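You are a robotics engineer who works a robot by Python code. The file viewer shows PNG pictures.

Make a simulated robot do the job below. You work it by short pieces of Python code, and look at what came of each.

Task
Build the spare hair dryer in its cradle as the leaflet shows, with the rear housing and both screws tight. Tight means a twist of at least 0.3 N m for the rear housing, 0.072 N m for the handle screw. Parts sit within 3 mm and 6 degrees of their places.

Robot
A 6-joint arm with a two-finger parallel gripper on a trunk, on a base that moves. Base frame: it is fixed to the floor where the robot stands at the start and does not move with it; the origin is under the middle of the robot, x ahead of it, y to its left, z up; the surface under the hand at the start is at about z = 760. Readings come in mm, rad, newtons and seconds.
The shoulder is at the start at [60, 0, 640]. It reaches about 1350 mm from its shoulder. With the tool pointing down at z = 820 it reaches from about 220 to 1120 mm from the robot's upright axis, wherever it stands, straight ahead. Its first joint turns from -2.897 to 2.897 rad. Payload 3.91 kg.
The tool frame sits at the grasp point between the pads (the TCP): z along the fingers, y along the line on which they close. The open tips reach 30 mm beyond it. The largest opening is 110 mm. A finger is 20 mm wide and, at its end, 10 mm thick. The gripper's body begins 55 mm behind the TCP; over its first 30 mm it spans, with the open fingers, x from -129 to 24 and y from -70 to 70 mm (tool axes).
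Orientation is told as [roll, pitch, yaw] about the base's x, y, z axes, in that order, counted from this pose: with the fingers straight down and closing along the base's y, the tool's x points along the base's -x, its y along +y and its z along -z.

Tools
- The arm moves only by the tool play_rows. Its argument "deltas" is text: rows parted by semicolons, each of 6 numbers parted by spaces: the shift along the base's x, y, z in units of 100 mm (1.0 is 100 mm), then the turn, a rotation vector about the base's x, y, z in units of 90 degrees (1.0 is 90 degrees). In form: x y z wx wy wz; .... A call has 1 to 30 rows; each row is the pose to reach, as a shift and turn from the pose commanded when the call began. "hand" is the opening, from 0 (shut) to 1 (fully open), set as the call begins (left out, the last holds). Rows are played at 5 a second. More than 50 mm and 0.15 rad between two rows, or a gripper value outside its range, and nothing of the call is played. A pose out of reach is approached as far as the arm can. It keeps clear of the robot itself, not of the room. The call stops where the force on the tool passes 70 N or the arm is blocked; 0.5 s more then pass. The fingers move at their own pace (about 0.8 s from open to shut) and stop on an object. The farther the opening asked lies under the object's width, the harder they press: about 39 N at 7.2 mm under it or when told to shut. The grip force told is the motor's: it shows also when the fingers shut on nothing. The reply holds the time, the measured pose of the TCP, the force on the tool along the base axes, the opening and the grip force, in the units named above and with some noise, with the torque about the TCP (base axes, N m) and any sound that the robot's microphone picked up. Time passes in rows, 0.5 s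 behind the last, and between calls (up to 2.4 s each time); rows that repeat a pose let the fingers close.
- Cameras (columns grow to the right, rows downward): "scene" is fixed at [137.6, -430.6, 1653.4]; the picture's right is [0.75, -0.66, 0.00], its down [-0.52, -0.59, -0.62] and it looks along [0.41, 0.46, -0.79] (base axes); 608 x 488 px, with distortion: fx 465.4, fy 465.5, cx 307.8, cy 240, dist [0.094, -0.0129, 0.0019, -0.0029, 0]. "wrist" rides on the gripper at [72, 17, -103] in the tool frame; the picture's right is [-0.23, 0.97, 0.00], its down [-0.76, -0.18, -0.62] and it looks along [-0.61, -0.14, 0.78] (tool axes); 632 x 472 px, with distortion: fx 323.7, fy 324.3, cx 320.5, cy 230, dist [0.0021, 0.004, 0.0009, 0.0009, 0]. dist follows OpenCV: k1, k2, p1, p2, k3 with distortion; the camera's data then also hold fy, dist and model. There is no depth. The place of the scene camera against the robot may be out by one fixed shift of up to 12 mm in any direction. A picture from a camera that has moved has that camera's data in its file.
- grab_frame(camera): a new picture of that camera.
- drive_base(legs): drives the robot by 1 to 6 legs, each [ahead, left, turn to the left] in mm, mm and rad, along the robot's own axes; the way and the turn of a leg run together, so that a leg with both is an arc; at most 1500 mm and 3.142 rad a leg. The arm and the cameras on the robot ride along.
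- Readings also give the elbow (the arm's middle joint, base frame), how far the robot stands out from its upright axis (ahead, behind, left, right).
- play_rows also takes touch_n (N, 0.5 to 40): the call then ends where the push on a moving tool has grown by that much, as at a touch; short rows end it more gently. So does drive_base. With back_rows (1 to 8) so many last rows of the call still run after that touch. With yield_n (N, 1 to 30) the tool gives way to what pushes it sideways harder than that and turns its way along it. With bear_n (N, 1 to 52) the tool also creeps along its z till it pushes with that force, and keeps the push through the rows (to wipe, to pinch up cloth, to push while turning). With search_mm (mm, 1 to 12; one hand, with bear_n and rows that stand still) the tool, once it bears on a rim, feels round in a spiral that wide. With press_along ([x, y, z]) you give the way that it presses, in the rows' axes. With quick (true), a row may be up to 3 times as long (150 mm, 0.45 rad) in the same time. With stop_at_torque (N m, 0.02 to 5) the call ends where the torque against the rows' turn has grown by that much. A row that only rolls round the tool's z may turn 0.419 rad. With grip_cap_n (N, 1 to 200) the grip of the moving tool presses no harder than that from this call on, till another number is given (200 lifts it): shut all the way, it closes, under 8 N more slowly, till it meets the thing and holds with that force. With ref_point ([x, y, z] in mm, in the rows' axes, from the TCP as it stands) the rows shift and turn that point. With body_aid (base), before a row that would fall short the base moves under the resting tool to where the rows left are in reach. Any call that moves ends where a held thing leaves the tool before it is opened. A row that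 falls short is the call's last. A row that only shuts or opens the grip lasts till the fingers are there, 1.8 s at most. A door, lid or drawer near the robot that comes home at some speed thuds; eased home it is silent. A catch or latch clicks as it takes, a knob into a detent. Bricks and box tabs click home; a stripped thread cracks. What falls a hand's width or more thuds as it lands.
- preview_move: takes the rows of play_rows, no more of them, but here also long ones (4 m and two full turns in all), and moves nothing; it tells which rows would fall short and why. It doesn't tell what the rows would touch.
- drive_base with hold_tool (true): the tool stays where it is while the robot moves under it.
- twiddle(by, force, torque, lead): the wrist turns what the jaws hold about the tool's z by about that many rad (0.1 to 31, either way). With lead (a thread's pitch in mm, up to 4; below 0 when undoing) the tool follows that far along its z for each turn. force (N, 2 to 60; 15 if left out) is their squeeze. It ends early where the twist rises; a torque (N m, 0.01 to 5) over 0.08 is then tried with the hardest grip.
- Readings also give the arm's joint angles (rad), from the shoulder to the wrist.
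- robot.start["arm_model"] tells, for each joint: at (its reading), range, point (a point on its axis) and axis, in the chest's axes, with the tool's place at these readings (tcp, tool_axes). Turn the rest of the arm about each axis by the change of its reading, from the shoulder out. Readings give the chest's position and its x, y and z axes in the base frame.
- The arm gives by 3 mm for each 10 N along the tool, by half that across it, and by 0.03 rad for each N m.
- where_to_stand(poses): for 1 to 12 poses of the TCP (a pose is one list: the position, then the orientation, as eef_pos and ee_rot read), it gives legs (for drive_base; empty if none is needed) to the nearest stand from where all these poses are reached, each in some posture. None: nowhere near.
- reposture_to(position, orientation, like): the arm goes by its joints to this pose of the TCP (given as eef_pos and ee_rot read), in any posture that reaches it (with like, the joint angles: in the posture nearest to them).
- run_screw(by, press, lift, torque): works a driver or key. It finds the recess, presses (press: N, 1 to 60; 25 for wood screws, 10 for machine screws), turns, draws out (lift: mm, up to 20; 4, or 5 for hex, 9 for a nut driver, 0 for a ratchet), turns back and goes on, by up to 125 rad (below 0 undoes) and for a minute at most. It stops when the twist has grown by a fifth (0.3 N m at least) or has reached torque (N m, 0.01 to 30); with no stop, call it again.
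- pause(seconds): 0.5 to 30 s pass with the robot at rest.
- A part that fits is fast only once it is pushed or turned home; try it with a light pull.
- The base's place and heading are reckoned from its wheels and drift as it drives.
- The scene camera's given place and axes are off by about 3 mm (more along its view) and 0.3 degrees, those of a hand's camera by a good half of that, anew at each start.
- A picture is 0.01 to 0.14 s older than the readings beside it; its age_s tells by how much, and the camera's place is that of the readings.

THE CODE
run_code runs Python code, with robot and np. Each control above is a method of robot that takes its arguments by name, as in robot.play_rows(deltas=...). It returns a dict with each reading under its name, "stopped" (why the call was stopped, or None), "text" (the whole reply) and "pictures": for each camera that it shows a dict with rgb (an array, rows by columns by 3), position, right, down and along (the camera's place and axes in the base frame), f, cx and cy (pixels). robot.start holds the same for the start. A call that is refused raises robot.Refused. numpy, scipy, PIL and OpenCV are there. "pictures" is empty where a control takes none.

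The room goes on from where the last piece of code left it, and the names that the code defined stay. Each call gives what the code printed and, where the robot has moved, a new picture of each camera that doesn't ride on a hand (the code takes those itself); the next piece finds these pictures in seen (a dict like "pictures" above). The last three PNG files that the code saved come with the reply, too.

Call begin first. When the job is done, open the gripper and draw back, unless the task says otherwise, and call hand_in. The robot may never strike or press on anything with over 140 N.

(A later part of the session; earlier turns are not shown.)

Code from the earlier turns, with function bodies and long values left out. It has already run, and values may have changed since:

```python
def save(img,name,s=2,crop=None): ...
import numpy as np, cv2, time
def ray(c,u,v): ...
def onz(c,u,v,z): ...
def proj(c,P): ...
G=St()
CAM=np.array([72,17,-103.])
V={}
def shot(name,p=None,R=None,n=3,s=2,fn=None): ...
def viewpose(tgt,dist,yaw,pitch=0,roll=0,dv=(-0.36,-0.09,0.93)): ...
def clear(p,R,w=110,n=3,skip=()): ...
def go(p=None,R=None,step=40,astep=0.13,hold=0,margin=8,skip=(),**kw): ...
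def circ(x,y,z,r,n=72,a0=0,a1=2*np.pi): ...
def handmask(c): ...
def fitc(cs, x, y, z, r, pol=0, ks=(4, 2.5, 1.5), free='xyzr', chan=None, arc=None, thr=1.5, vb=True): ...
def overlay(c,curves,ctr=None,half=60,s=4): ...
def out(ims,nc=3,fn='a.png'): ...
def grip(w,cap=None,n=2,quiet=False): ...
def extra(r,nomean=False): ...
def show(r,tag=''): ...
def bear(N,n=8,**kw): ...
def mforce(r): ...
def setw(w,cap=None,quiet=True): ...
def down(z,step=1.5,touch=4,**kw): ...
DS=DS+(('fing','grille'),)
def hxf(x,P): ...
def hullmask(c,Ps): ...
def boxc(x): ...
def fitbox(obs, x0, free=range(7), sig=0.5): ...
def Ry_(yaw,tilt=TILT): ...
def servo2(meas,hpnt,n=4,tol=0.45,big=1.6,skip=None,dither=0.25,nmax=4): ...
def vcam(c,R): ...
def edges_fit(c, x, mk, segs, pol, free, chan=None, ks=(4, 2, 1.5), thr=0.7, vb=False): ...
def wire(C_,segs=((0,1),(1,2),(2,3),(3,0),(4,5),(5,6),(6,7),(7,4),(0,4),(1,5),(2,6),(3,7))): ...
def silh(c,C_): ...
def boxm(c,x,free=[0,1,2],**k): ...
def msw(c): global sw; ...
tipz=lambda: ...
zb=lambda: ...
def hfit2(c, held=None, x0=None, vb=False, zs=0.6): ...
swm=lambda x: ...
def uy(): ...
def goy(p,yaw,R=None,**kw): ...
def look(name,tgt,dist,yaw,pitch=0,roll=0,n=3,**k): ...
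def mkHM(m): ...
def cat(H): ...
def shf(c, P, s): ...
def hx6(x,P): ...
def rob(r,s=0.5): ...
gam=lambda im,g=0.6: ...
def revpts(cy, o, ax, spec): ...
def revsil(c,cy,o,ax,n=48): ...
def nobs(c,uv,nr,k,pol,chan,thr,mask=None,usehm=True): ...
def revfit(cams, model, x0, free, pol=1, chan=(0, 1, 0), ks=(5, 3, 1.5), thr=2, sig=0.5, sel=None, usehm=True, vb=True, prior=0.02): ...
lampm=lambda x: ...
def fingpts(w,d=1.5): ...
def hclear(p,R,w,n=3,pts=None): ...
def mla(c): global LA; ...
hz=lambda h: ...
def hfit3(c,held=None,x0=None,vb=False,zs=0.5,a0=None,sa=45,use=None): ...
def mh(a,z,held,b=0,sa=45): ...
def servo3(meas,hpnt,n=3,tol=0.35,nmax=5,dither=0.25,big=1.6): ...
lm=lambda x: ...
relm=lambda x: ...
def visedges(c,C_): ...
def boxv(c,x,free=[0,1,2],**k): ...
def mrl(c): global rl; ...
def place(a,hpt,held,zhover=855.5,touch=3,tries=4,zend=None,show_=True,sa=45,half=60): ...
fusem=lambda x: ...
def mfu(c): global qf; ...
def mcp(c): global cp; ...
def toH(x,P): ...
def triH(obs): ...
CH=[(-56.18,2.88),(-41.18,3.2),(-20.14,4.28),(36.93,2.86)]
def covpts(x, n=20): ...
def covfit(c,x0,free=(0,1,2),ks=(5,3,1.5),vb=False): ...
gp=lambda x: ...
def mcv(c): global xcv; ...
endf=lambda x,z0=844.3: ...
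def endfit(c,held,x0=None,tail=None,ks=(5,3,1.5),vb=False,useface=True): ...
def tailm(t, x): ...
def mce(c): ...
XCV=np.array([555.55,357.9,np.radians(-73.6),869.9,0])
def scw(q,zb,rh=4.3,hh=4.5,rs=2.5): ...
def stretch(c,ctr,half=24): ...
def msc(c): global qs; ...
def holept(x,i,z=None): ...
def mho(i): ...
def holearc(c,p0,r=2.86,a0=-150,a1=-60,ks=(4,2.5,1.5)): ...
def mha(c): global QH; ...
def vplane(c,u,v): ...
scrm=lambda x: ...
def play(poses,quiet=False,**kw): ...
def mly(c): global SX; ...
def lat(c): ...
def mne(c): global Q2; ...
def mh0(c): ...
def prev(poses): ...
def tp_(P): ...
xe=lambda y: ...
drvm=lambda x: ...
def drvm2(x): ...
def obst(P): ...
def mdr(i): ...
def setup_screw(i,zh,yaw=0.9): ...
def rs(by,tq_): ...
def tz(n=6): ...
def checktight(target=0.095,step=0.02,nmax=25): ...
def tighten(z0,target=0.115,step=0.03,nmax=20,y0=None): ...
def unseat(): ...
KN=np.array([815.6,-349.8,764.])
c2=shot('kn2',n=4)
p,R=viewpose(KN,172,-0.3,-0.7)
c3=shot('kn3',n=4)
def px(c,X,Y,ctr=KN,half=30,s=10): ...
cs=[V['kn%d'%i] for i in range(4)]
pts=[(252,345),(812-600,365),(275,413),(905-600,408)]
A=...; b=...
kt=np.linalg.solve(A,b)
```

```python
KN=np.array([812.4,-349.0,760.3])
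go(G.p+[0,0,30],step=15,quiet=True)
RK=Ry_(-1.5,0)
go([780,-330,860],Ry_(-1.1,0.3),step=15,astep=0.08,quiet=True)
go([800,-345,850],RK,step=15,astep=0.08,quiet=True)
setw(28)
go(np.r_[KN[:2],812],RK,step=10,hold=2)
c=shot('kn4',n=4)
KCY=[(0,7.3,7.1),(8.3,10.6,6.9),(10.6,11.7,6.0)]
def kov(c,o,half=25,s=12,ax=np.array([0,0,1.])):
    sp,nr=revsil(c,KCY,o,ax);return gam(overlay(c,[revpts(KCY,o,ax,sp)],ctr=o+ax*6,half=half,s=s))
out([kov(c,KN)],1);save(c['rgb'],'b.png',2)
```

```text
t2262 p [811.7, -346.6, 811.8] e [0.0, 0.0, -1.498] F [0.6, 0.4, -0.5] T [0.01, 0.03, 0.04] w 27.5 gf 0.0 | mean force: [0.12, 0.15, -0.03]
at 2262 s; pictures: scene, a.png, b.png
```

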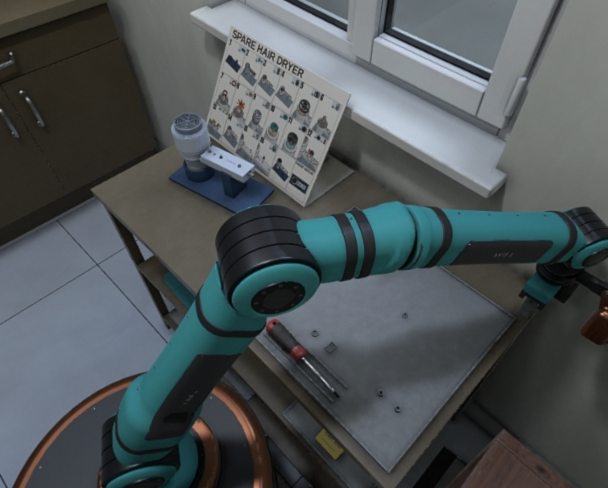

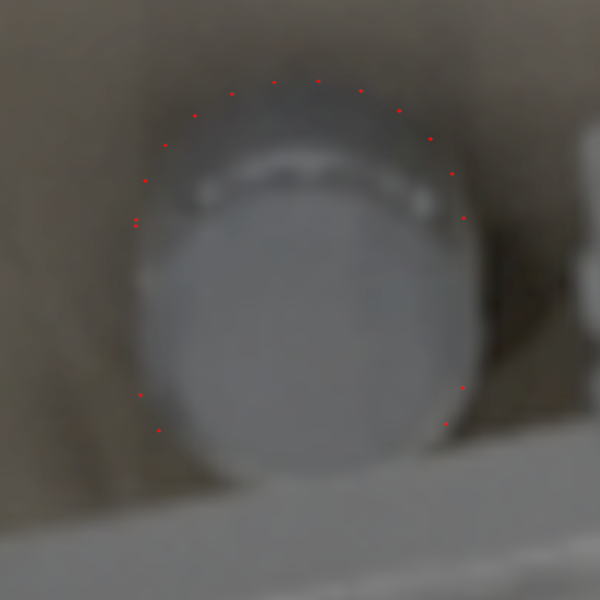

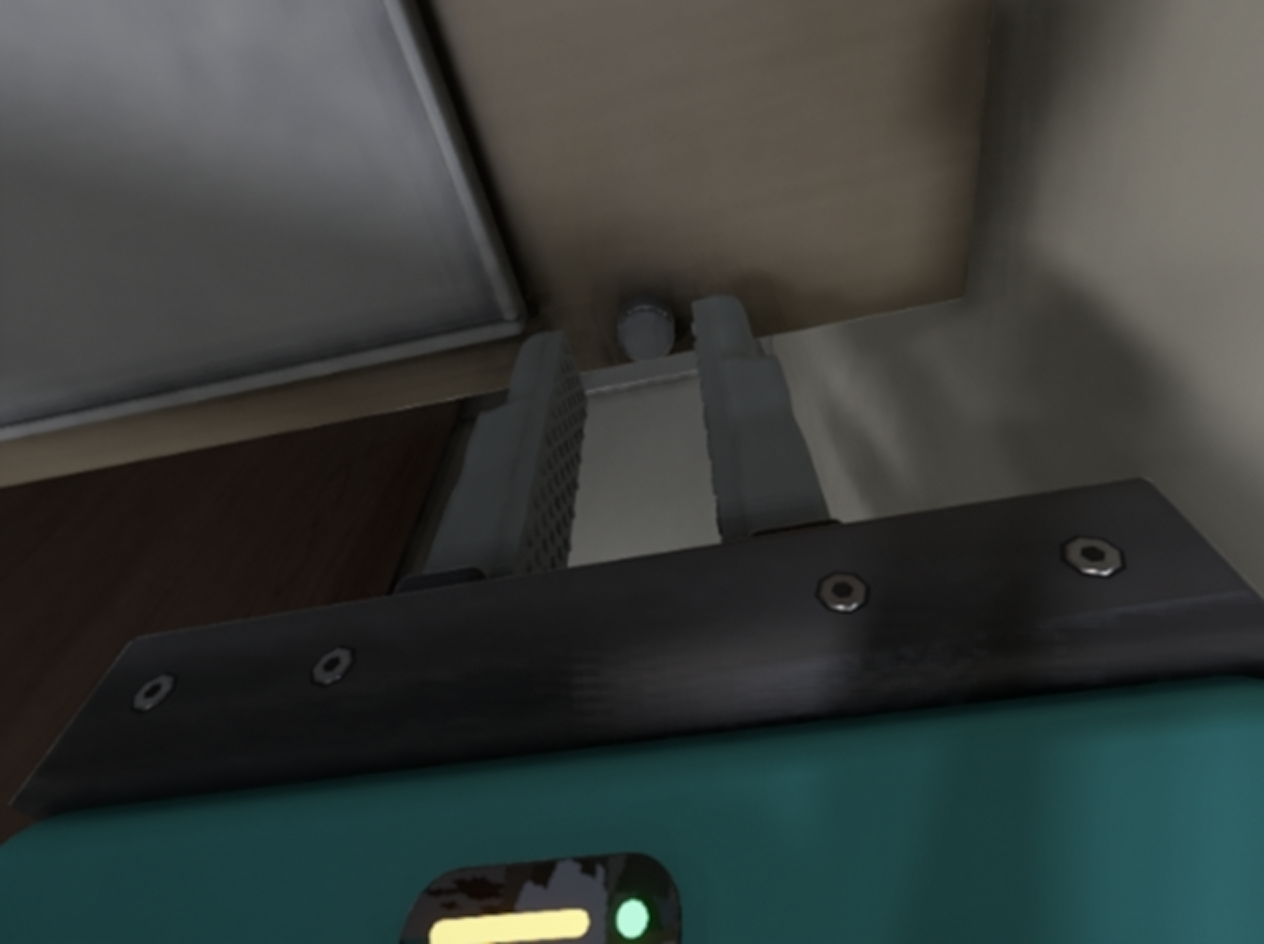

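```python
print('tray corner',onz(c,526/2,328/2,766),onz(c,526/2,328/2,770),'edge',onz(c,320,178,760.3))
def kfit(c,o,z=True):
    q=fitc([c],o[0],o[1],o[2]+10.2,6.95,pol=-1,ks=(3,2,1.5),free='xy',chan=(-1,0,2),thr=1.0,vb=False);return q
print(kfit(c,KN))
setw(23)
go(np.r_[KN[:2]+[0.3,-0.4],803],RK,step=4,hold=2,touch_n=4,margin=4)
c=shot('kn5',n=4);q=kfit(c,KN);print(q, c['R'].T@(np.r_[q[:2],760.3]-c['P']))
out([kov(c,np.r_[q[:2],760.3],half=45,s=8)],1)
```

```text
tray corner [ 783.11 -344.16  766.  ] [ 784.21 -342.27  770.  ] edge [ 809.75 -359.71  760.3 ]
[ 812.82 -348.99  770.5     6.95]
 t2264 p [811.8, -348.8, 804.0] e [-0.001, 0.003, -1.501] F [0.1, -0.4, -0.3] T [0.02, 0.02, 0.02] w 22.7 gf 0.1 | mean force: [-0.31, 0.1, -0.01]
[ 813.   -348.87  770.5     6.95] [-0.8   1.17 43.24]
at 2264 s; pictures: scene, a.png
```

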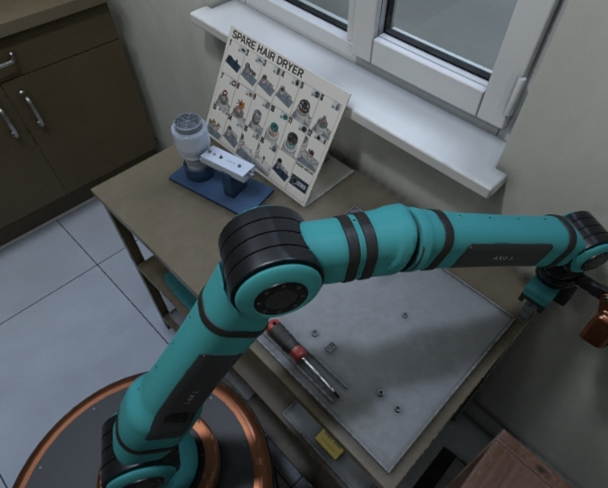

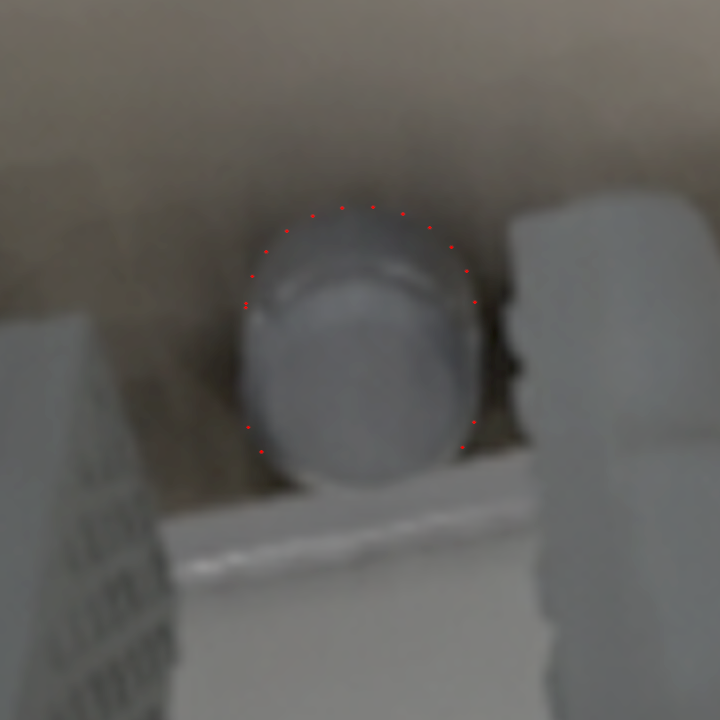

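```python
r=go(np.r_[813.0,-349.3,793.2],RK,step=1.5,hold=2,touch_n=3,margin=None)
c=shot('kn6',n=4);q=kfit(c,np.r_[q[:2],760.3]);print(q, c['R'].T@(np.r_[q[:2],760.3]-c['P']))
out([kov(c,np.r_[q[:2],760.3],half=45,s=8)],1)
```

```text
t2266 p [813.1, -349.3, 793.5] e [-0.001, 0.003, -1.501] F [-0.5, 0.6, -0.6] T [0.0, 0.02, 0.04] w 22.7 gf 0.1 | mean force: [0.13, -0.16, 0.41]
[ 813.46 -347.61  770.5     6.95] [ 1.48  1.3  32.75]
at 2266 s; pictures: scene, a.png
```

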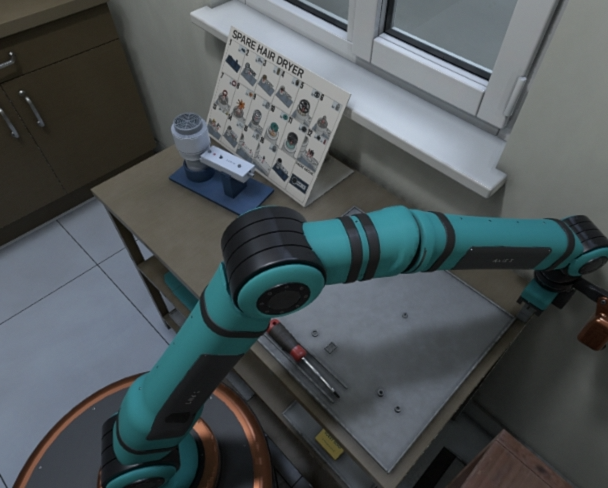

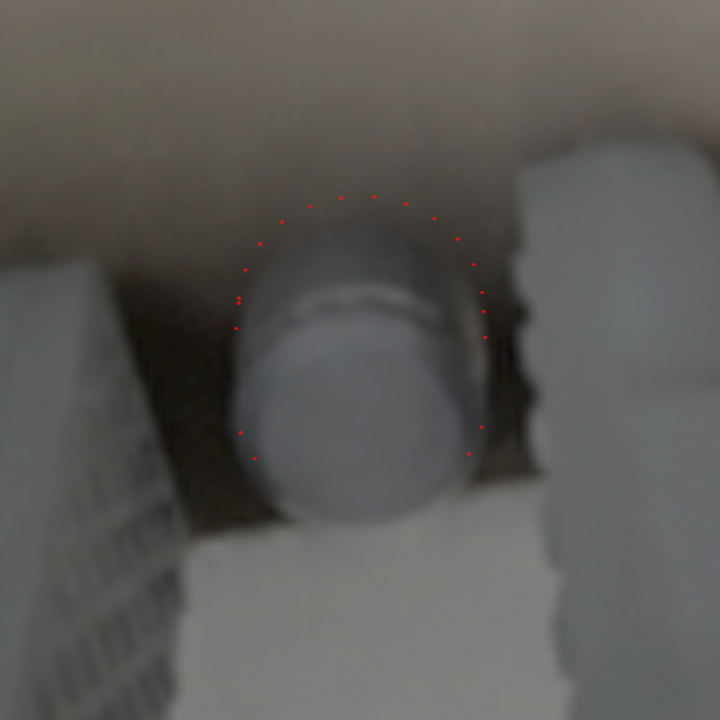

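```python
r=grip(0,5,n=8);r=grip(0,200,n=3)
c=shot('kn7',n=3)
go(G.p+[0,0,6],step=2,margin=None,hold=1)
go(G.p+[-10,15,30],step=8,margin=None,hold=2)
c2=shot('kn8',n=4)
out([gam(overlay(cc,[[cc['P']+cc['R']@np.array([0,0,27.])]],ctr=cc['P']+cc['R']@np.array([0,0,27.]),half=35,s=9)) for cc in (c,c2)],2)
```

```text
t2269 p [813.4, -349.8, 793.1] e [0.002, -0.002, -1.498] F [0.0, -0.7, 1.3] T [-0.02, 0.01, 0.01] w 13.7 gf 4.5 | mean force: [-0.11, -0.06, 0.37]
 t2270 p [813.0, -350.2, 792.9] e [0.002, -0.002, -1.498] F [0.7, -0.2, 0.3] T [0.01, 0.02, 0.01] w 12.9 gf 39.4 | mean force: [0.22, 0.06, 0.14]
 t2271 p [813.4, -350.1, 798.6] e [0.002, -0.002, -1.498] F [-0.6, -0.2, -0.1] T [0.02, 0.01, -0.01] w 12.9 gf 39.2 | 
 t2272 p [803.1, -335.1, 828.6] e [0.002, -0.002, -1.498] F [-0.4, -0.5, -0.2] T [0.0, 0.04, -0.04] w 12.9 gf 39.1 | mean force: [-0.34, 0.04, 0.15]
at 2272 s; pictures: scene, a.png
```

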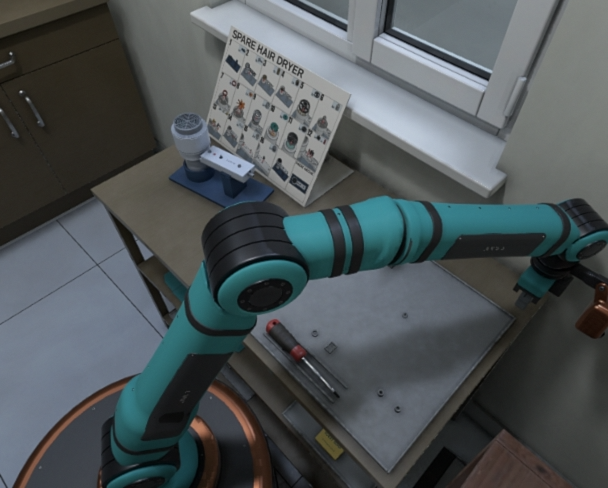

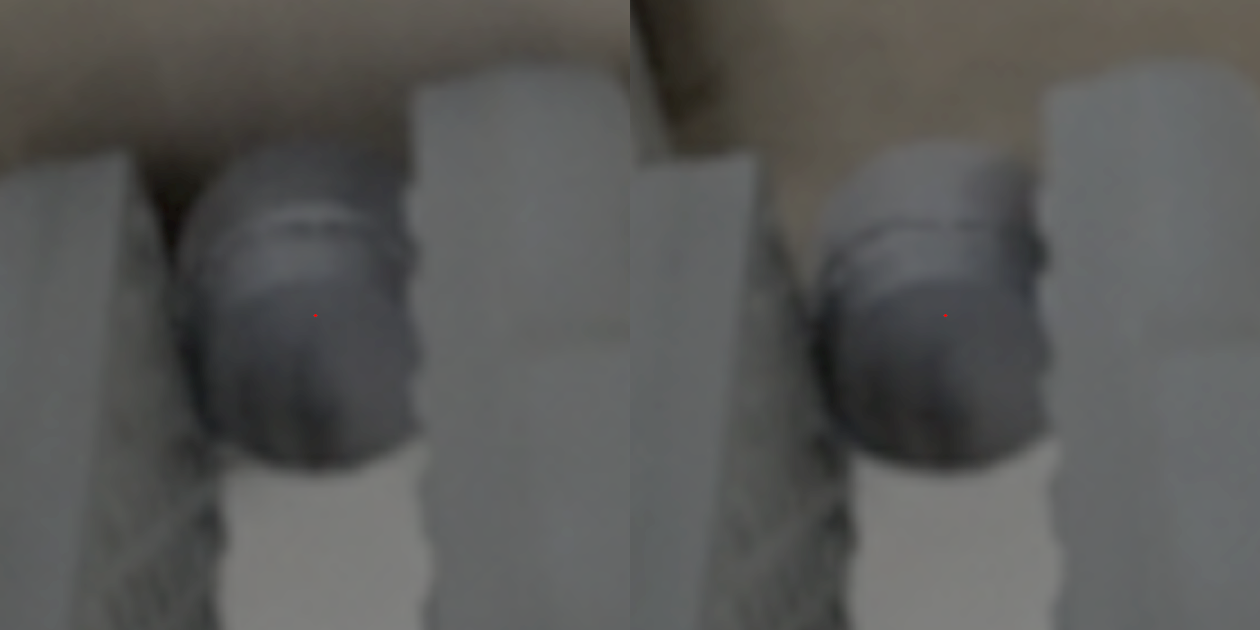

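```python
go([700,-270,900],RK,step=25,quiet=True)
go([560,-150,880],Ry_(-1.0,0),step=30,quiet=True,hold=2)
c=shot('kn9',n=6);print(G.last['grip_width'])
def kin(c,h,s=14,half=28):
    o=c['P']+c['R']@np.array(h,float);ax=-c['R'][:,2]
    cur=[np.array([o+ax*z+r*(np.cos(a)*c['R'][:,0]+np.sin(a)*c['R'][:,1]) for a in np.linspace(0,2*np.pi,32,endpoint=False)]) for z,r in ((0,7),(7.4,7),(10.6,7),(11.7,6))]
    return gam(overlay(c,cur,ctr=c['P']+c['R']@np.array([0,0,27.]),half=half,s=s))
out([kin(c,[0,0,32.6]),kin(c,[-0.7,0,32.6])],2)
```

```text
12.9
at 2276 s; pictures: scene, a.png
```

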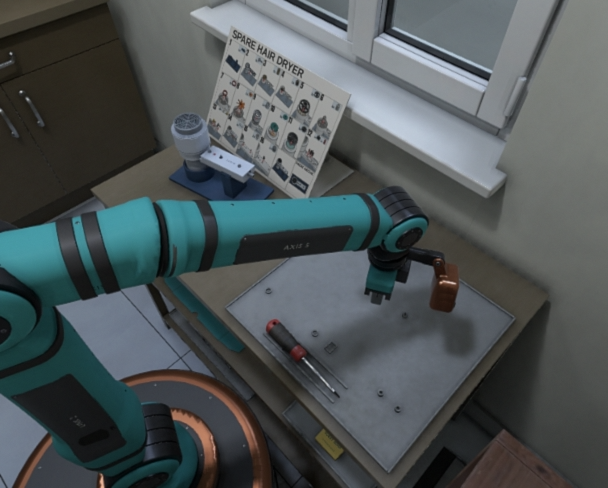

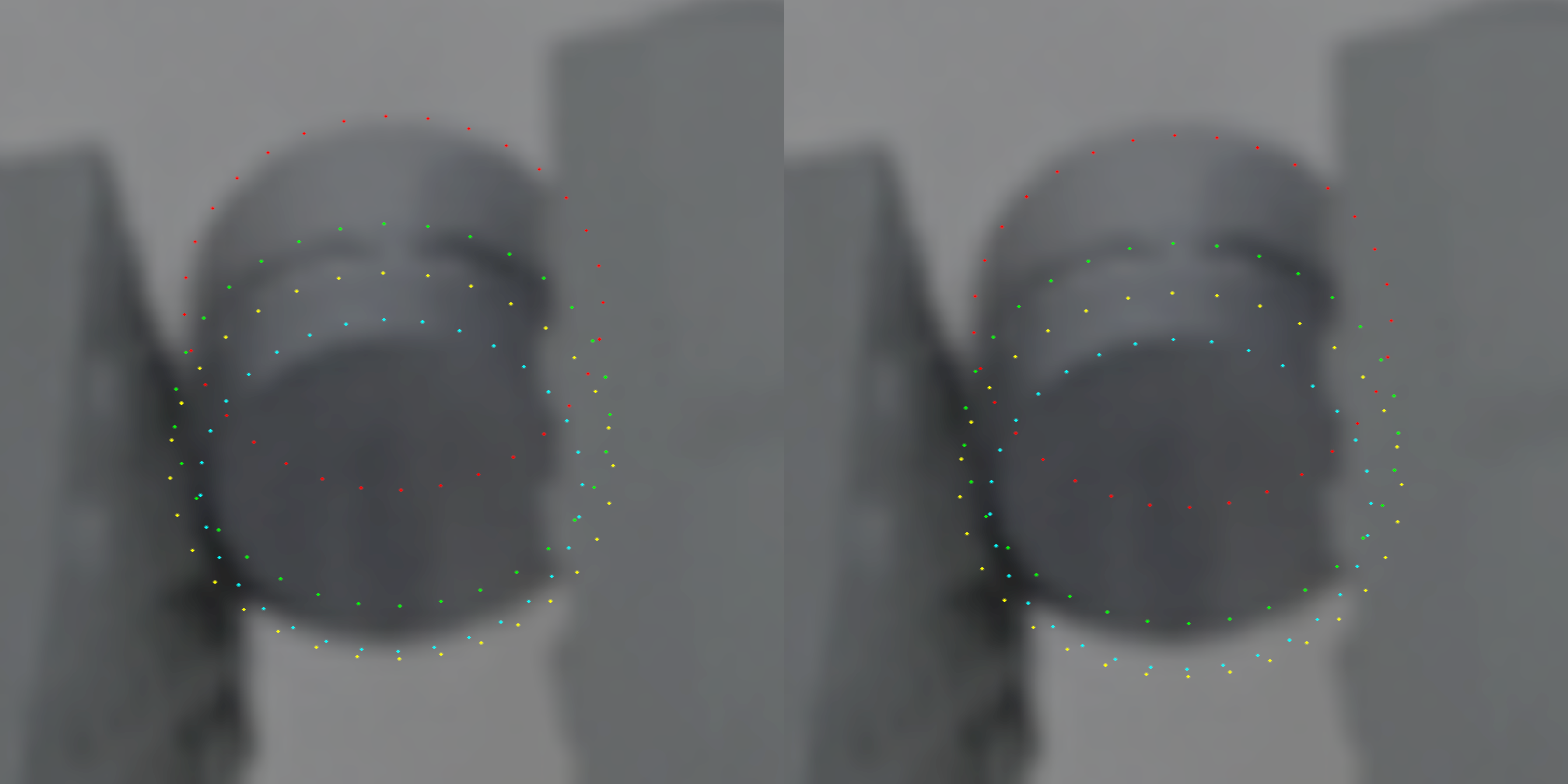

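```python
hk=np.array([-0.15,0,32.6])
YK=0.27;RKn=Ry_(YK,0)
pin=holept(XCV,2,876.3);print(pin,clear(np.r_[pin[:2],902],RKn,22,n=4,skip=DS),DS)
go([520,150,980],Ry_(-0.3,0),step=35,quiet=True)
go(pin+[0,0,75]-RKn@hk,RKn,step=30,quiet=True)
go(pin+[0,0,24]-RKn@hk,RKn,step=15,hold=2,skip=DS)
c=shot('kp0',n=4)
def kmask(c): return handmask(c)|hullmask(c,[np.vstack([circ(0,0,z,8,16) for z in (20,34)])@c['R'].T+c['P']]+[np.vstack([circ(*holept(XCV,j,z),6,12) for z in (870,877)]) for j in (0,2,3)])
c['hm']=kmask(c)
x=covfit(c,XCV,free=(0,1,2),ks=(4,2,1.5),vb=True)
out([overlay(c,[circ(*holept(x,2,876.3),2.6,16),circ(*holept(x,2,869.9),CH[2][1],24),circ(*holept(x,1,869.9),CH[1][1],24)],ctr=holept(x,2,876.3),half=55,s=9)],1);save(c['rgb'],'b.png',2);print(CH)
```

```text
[551.65 376.4  876.3 ] [(18.0, 'body', 'grille'), (22.0, 'fing', 'post'), (31.0, 'body', 'dryer'), (53.4, 'fing', 'tail')] (('fing', 'dryer'), ('fing', 'hand1'), ('fing', 'hand2'), ('fing', 'hand3'), ('fing', 'hand4'), ('fing', 'hand5'), ('fing', 'grille'))
 t2283 p [554.1, 379.0, 931.8] e [-0.002, 0.0, 0.271] F [-0.2, -0.1, -0.5] T [-0.01, -0.01, 0.01] w 12.9 gf 38.8 | mean force: [-0.05, 0.2, -0.76]
cover [556.32 356.37  -1.3  869.9    0.  ] yaw -74.42 n 111 mad 0.02
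[(-56.18, 2.88), (-41.18, 3.2), (-20.14, 4.28), (36.93, 2.86)]
at 2283 s; pictures: scene, a.png, b.png
```

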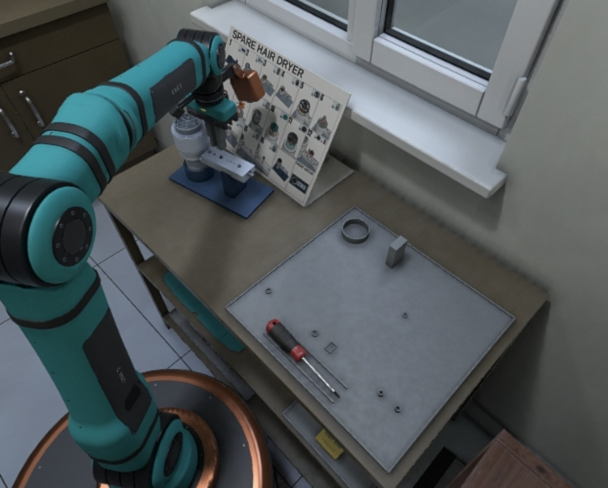

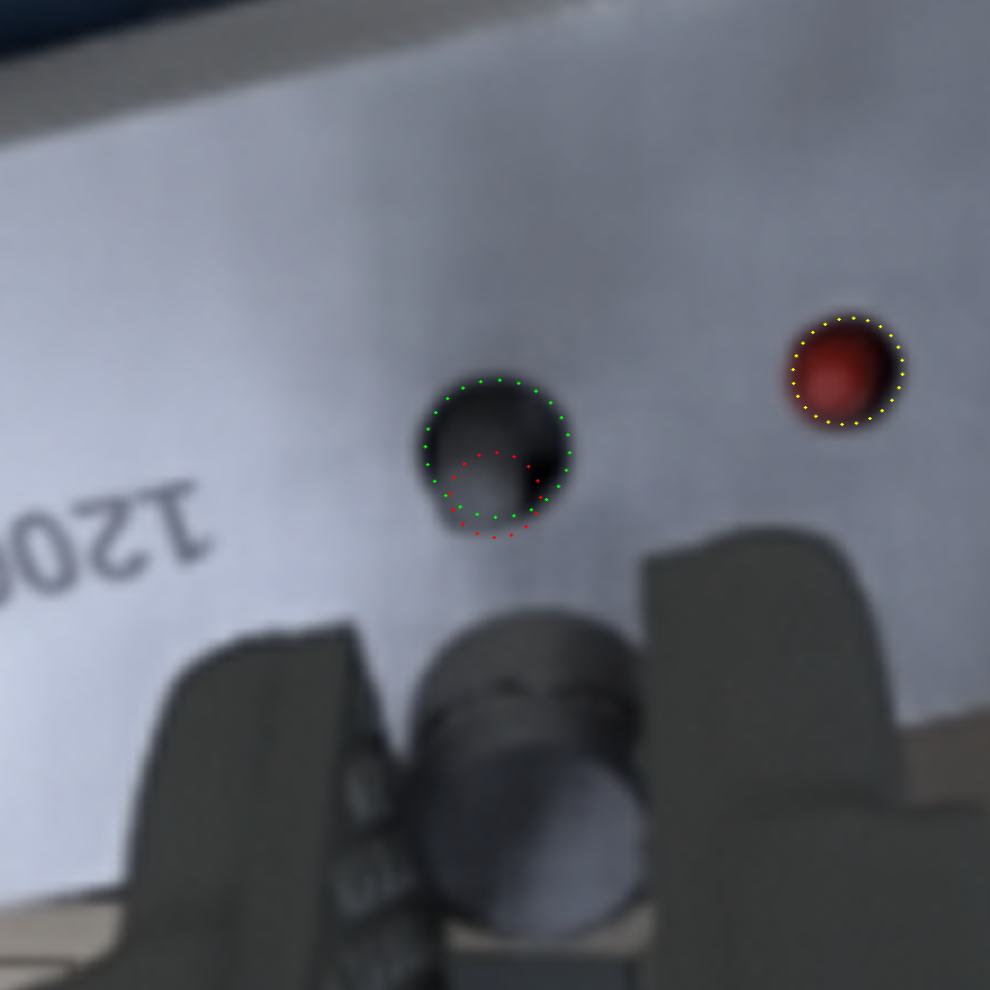

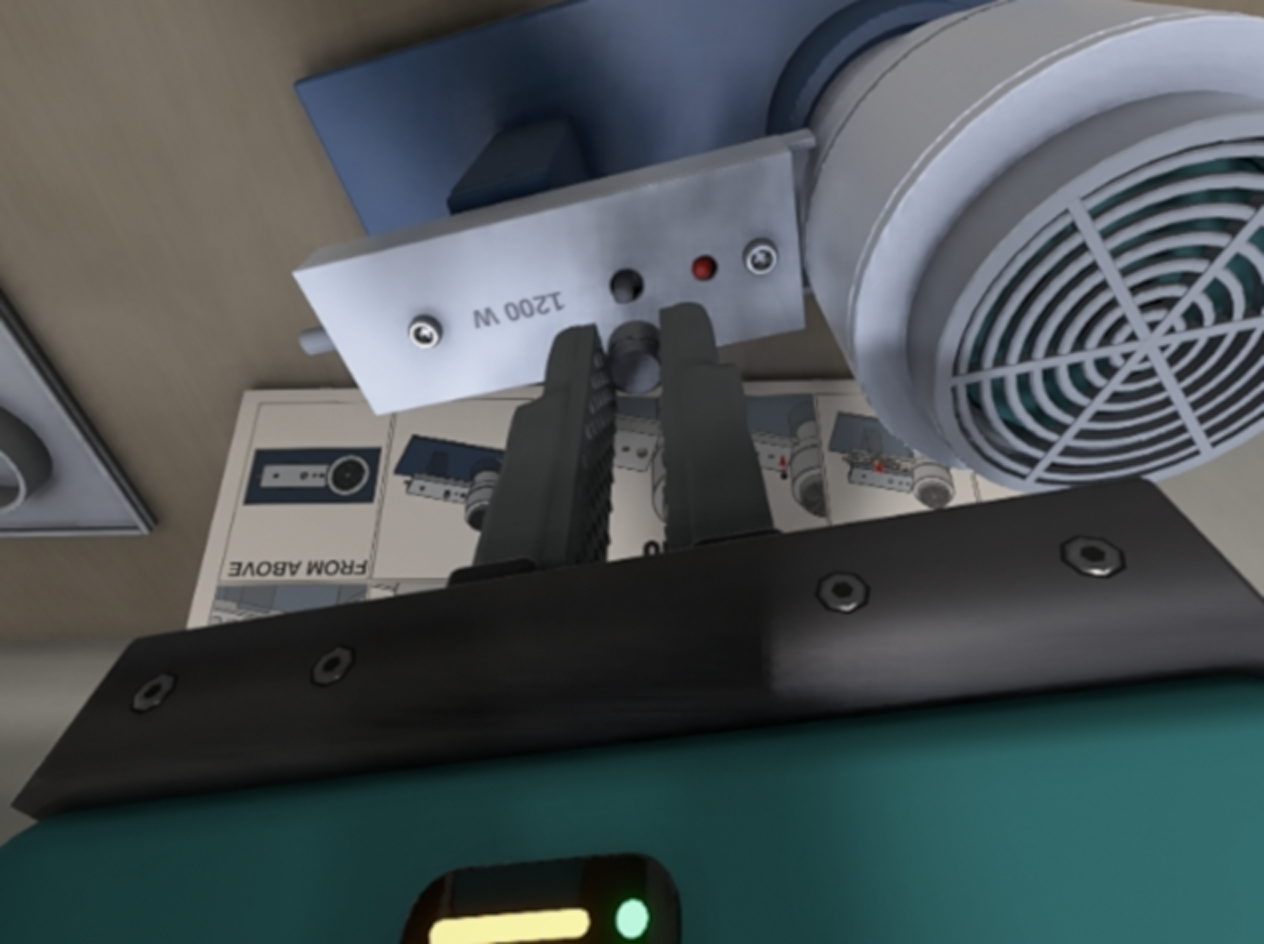

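```python
XCV[:3]=x[:3];u=np.r_[np.cos(XCV[2]),np.sin(XCV[2]),0]
im0=gam(overlay(c,[circ(*(holept(x,2,876.3)+0.75*u),2.6,16)],ctr=holept(x,2,876.3),half=14,s=20))
def mkn(c):
    c['hm']=kmask(c);x=covfit(c,XCV,free=(0,1),ks=(4,2,1.5));c['cx_']=x;return holept(x,2,876.3)+0.75*u
pin=holept(XCV,2,876.3)+0.75*u
go(pin+[0,0,10]-RKn@hk,RKn,step=5,hold=1,skip=DS,quiet=True)
go(pin+[0,0,3.5]-RKn@hk,RKn,step=3,hold=1,skip=DS,quiet=True,touch_n=3)
c,d=servo3(mkn,hk,n=3,tol=0.2)
x=c['cx_']
out([im0,overlay(c,[circ(*holept(x,2,869.9),CH[2][1],24),circ(*holept(x,1,869.9),CH[1][1],24),c['cp_']],ctr=holept(x,2,876.3),half=56,s=5)],2)
print(G.pend,G.last['eef_pos'],G.last['ee_rot'])
```

```text
servo [-0.48  0.68 -2.69] [-0.64 -0.81 -4.22] [ 0.39  0.46 -3.9 ] [ 0.11  0.36 -4.18]
[0.03 0.09 0.  ] [549.8, 374.1, 913.3] [-0.002, 0.0, 0.271]
at 2287 s; pictures: scene, a.png
```

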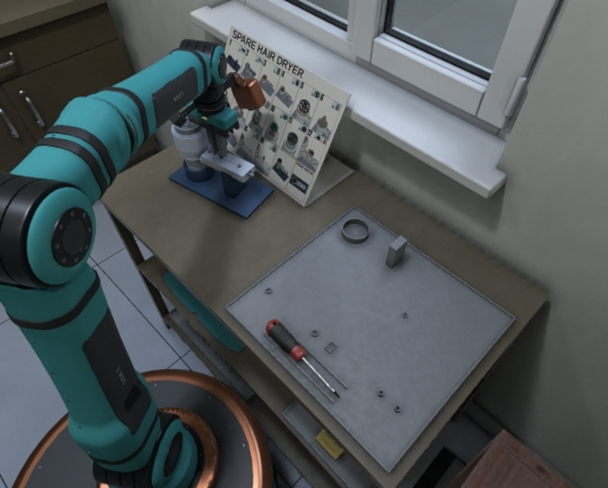

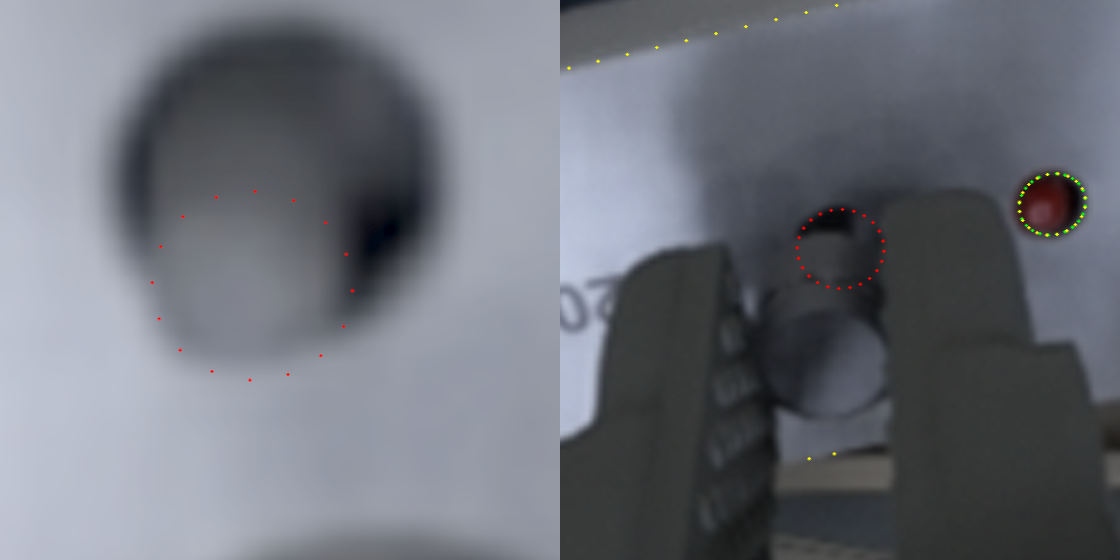

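```python
r=down(902.3,step=0.8,touch=3,margin=None)
r=robot.pause(seconds=0.8);show(r);print('knob bottom z',r['eef_pos'][2]-32.6)
c=shot('kp1',n=3);d=mkn(c)-(c['P']+c['R']@hk);print(d)
out([gam(overlay(c,[circ(*holept(c['cx_'],2,869.9),CH[2][1],24)],ctr=holept(XCV,2,876.3),half=45,s=8))],1)
```

```text
t2290 p [550.4, 375.3, 904.2] e [-0.002, 0.0, 0.271] F [-0.5, -0.2, 0.1] T [0.01, -0.04, 0.01] w 12.9 gf 38.8 | 
 t2290 p [550.6, 375.4, 903.8] e [-0.002, 0.0, 0.271] F [-0.6, -0.7, 0.4] T [-0.02, -0.01, 0.0] w 12.9 gf 38.8 | mean force: [0.19, 0.11, 0.08]
knob bottom z 871.1999999999999
[ 1.1  -0.4   5.57]
at 2290 s; pictures: scene, a.png
```

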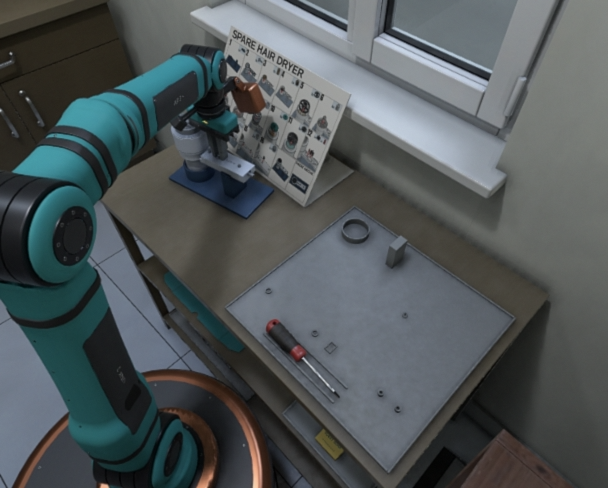

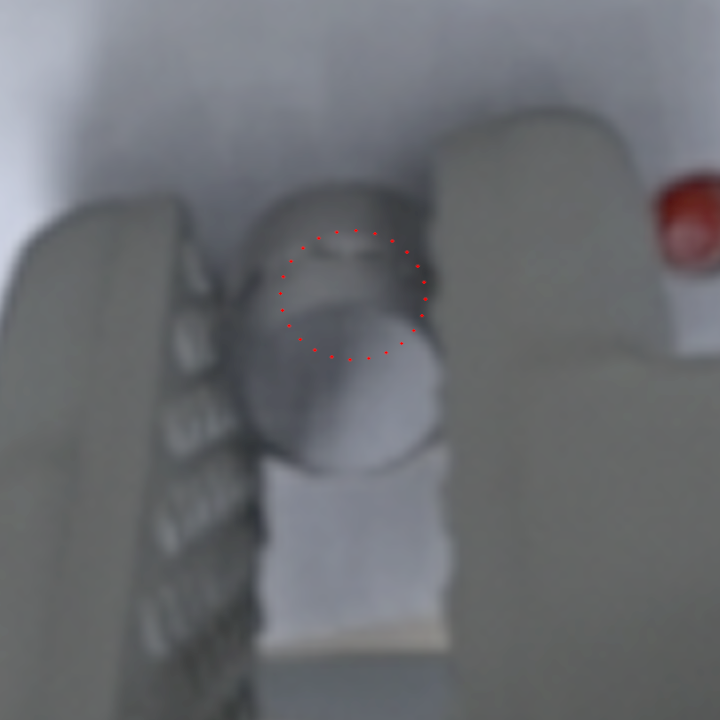

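```python
for N in (3,6,10):
    r=bear(N,n=12,quiet=True);r2=robot.pause(seconds=0.6)
    print(N,'bottom z %.1f'%(r2['eef_pos'][2]-32.6),mforce(r2),r2['torque'],extra(r,True),extra(r2,True))
c=shot('kp2',n=3);d=mkn(c)-(c['P']+c['R']@hk);print(d)
out([kin(c,hk)],1)
```

```text
3 bottom z 871.2 [-0.02 -0.04  4.12] [0.02, 0.02, 0.02] [] []
6 bottom z 871.1 [-1.05 -0.52  6.75] [-0.01, 0.08, 0.01] [] []
 t2300 p [550.7, 375.3, 903.7] e [0.0, -0.004, 0.271] F [1.7, 1.2, 10.2] T [0.05, -0.01, -0.01] w 12.9 gf 39.1 | mean force: [-0.02, -0.83, 9.43] | heard: snap
10 bottom z 871.1 [ 1.21  0.99 11.22] [0.01, -0.01, -0.02] ['heard: snap'] []
[ 0.97 -0.36  5.69]
at 2300 s; pictures: scene, a.png
```

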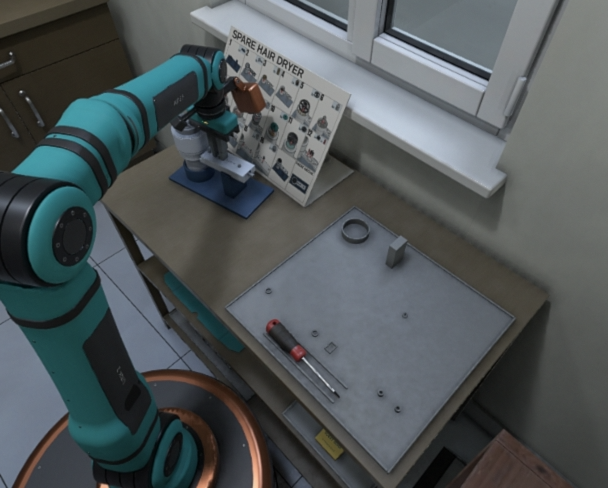

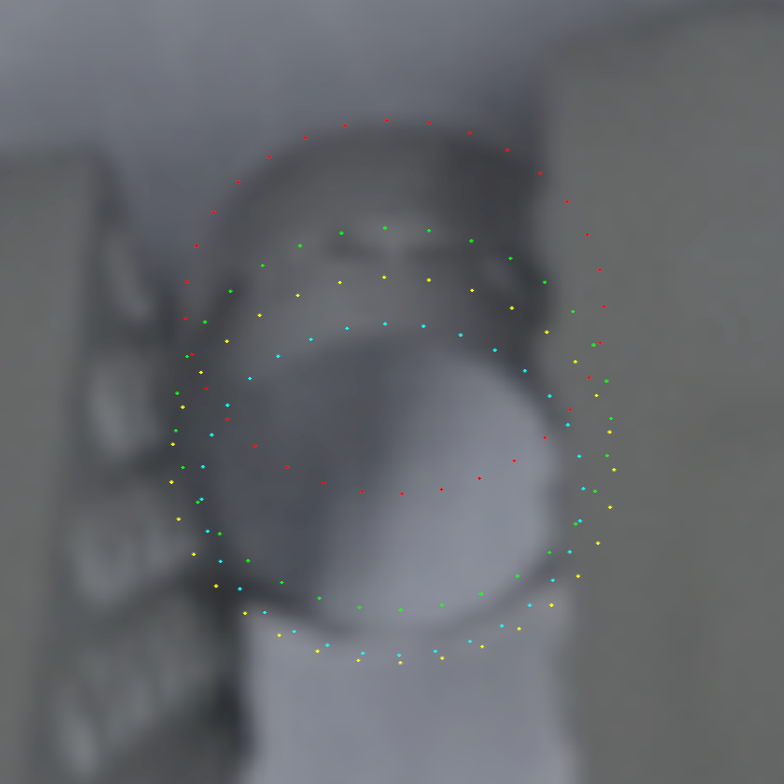

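```python
print(G.p)
G.loadok=True
for i in range(10):
    F=mforce(robot.pause(seconds=0.8))
    r=robot.pause(seconds=0.5);G.last=r
    print(i,'cmd z %.2f'%G.p[2],'z',r['eef_pos'][2],F,extra(r,True))
    if F[2]<-1.0 or r['eef_pos'][2]>905.5: break
    go(G.p+[0,0,min(2.0,max(0.35,F[2]*0.25))],margin=None,hold=1,quiet=True)
G.loadok=False
c=shot('kp3',n=3);d=mkn(c)-(c['P']+c['R']@hk);print(d)
out([kin(c,hk)],1)
```

```text
[550.45 375.12 900.64]
0 cmd z 900.64 z 903.7 [ 0.97  1.45 10.89] []
1 cmd z 902.64 z 903.8 [-0.98 -0.62  6.94] []
2 cmd z 904.26 z 904.0 [ 0.72 -1.62  2.26] []
3 cmd z 904.82 z 904.5 [ 1.69 -0.03  2.9 ] []
4 cmd z 905.55 z 905.1 [0.   0.05 0.41] []
5 cmd z 905.90 z 905.1 [ 0.16  0.04 -0.05] []
6 cmd z 906.25 z 905.2 [0.29 0.15 0.07] []
7 cmd z 906.60 z 905.2 [ 0.32  0.3  -0.18] []
8 cmd z 906.95 z 906.9 [ 2.16  0.51 -0.26] []
[1.52 0.09 2.51]
at 2316 s; pictures: scene, a.png
```

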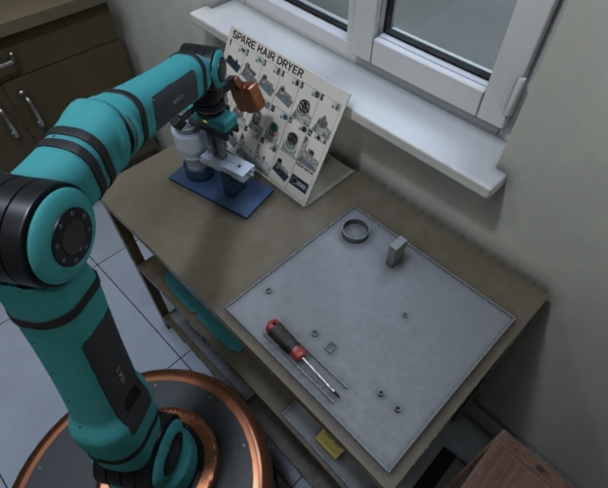

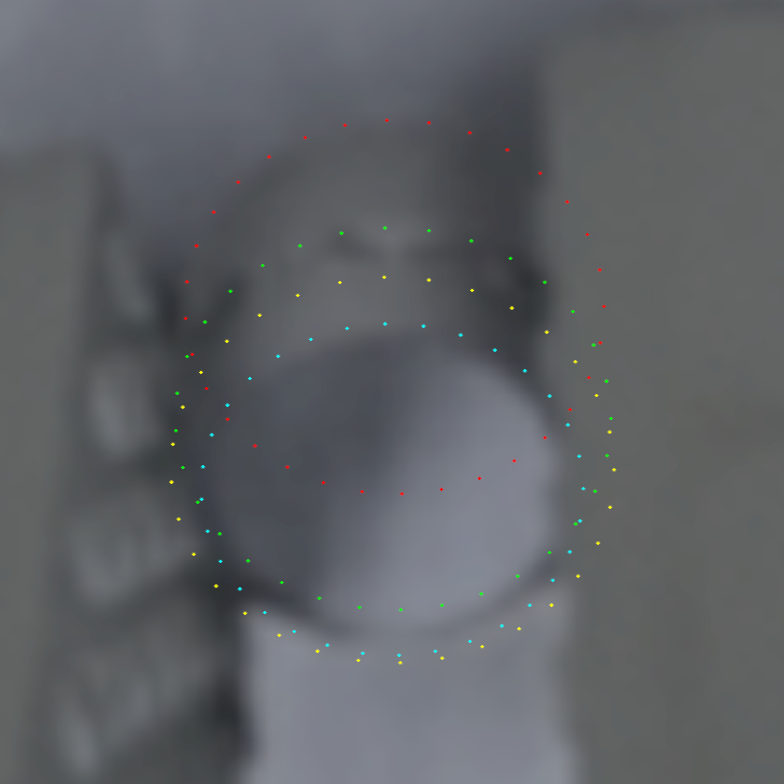

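```python
a,b=V['kp2'],V['kp3']
print(a['tp'],a['te'],b['tp'],b['te'])
def shift_at(a,b,P,h=12):
    u,v=proj(a,P)[0];ga=a['rgb'].astype(np.float32).mean(2);gb=b['rgb'].astype(np.float32).mean(2)
    T=cv2.getRectSubPix(ga,(2*h,2*h),(float(u),float(v)));S=cv2.getRectSubPix(gb,(2*h+20,2*h+20),(float(u),float(v)))
    T=cv2.resize(T,None,fx=6,fy=6,interpolation=cv2.INTER_CUBIC);S=cv2.resize(S,None,fx=6,fy=6,interpolation=cv2.INTER_CUBIC)
    m=cv2.matchTemplate(S,T,cv2.TM_CCOEFF_NORMED);j=np.unravel_index(m.argmax(),m.shape)
    return np.array([j[1],j[0]])/6-10,m.max(),proj(b,P)[0]-proj(a,P)[0]
v_=np.r_[-u[1],u[0],0]
for nm,P in [('near screw',holept(XCV,0,873)),('far screw',holept(XCV,3,873)),('text',holept(XCV,2,870)+u*28),('corner',np.r_[XCV[:2],870]+u*66-v_*22),('cradle corner',onz(a,150,65,770))]:
    print(nm,shift_at(a,b,P))
out([a['rgb'],b['rgb']],2,'b.png')
r=robot.pause(seconds=3);show(r)
```

```text
[550.7 375.3 903.7] [ 0.   -0.    0.27] [548.2 375.6 906.9] [-0.   -0.    0.27]
near screw (array([-0.5, -2. ]), np.float32(0.9628395), array([-1.07,  0.91]))
far screw (array([ 2.83, -2.67]), np.float32(0.98785275), array([ 3.5 , -0.21]))
text (array([ 1.33, -2.67]), np.float32(0.94297796), array([2.17, 0.18]))
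corner (array([ 4.5 , -2.17]), np.float32(0.999138), array([5.57, 0.49]))
cradle corner (array([ 3.17, -0.17]), np.float32(0.98652965), array([3.71, 2.07]))
 t2320 p [548.2, 375.6, 906.9] e [-0.002, -0.003, 0.271] F [2.5, 0.9, -0.1] T [0.05, -0.13, -0.03] w 12.9 gf 39.1 | mean force: [2.2, 0.54, -0.05]
at 2319 s; pictures: scene, b.png
```

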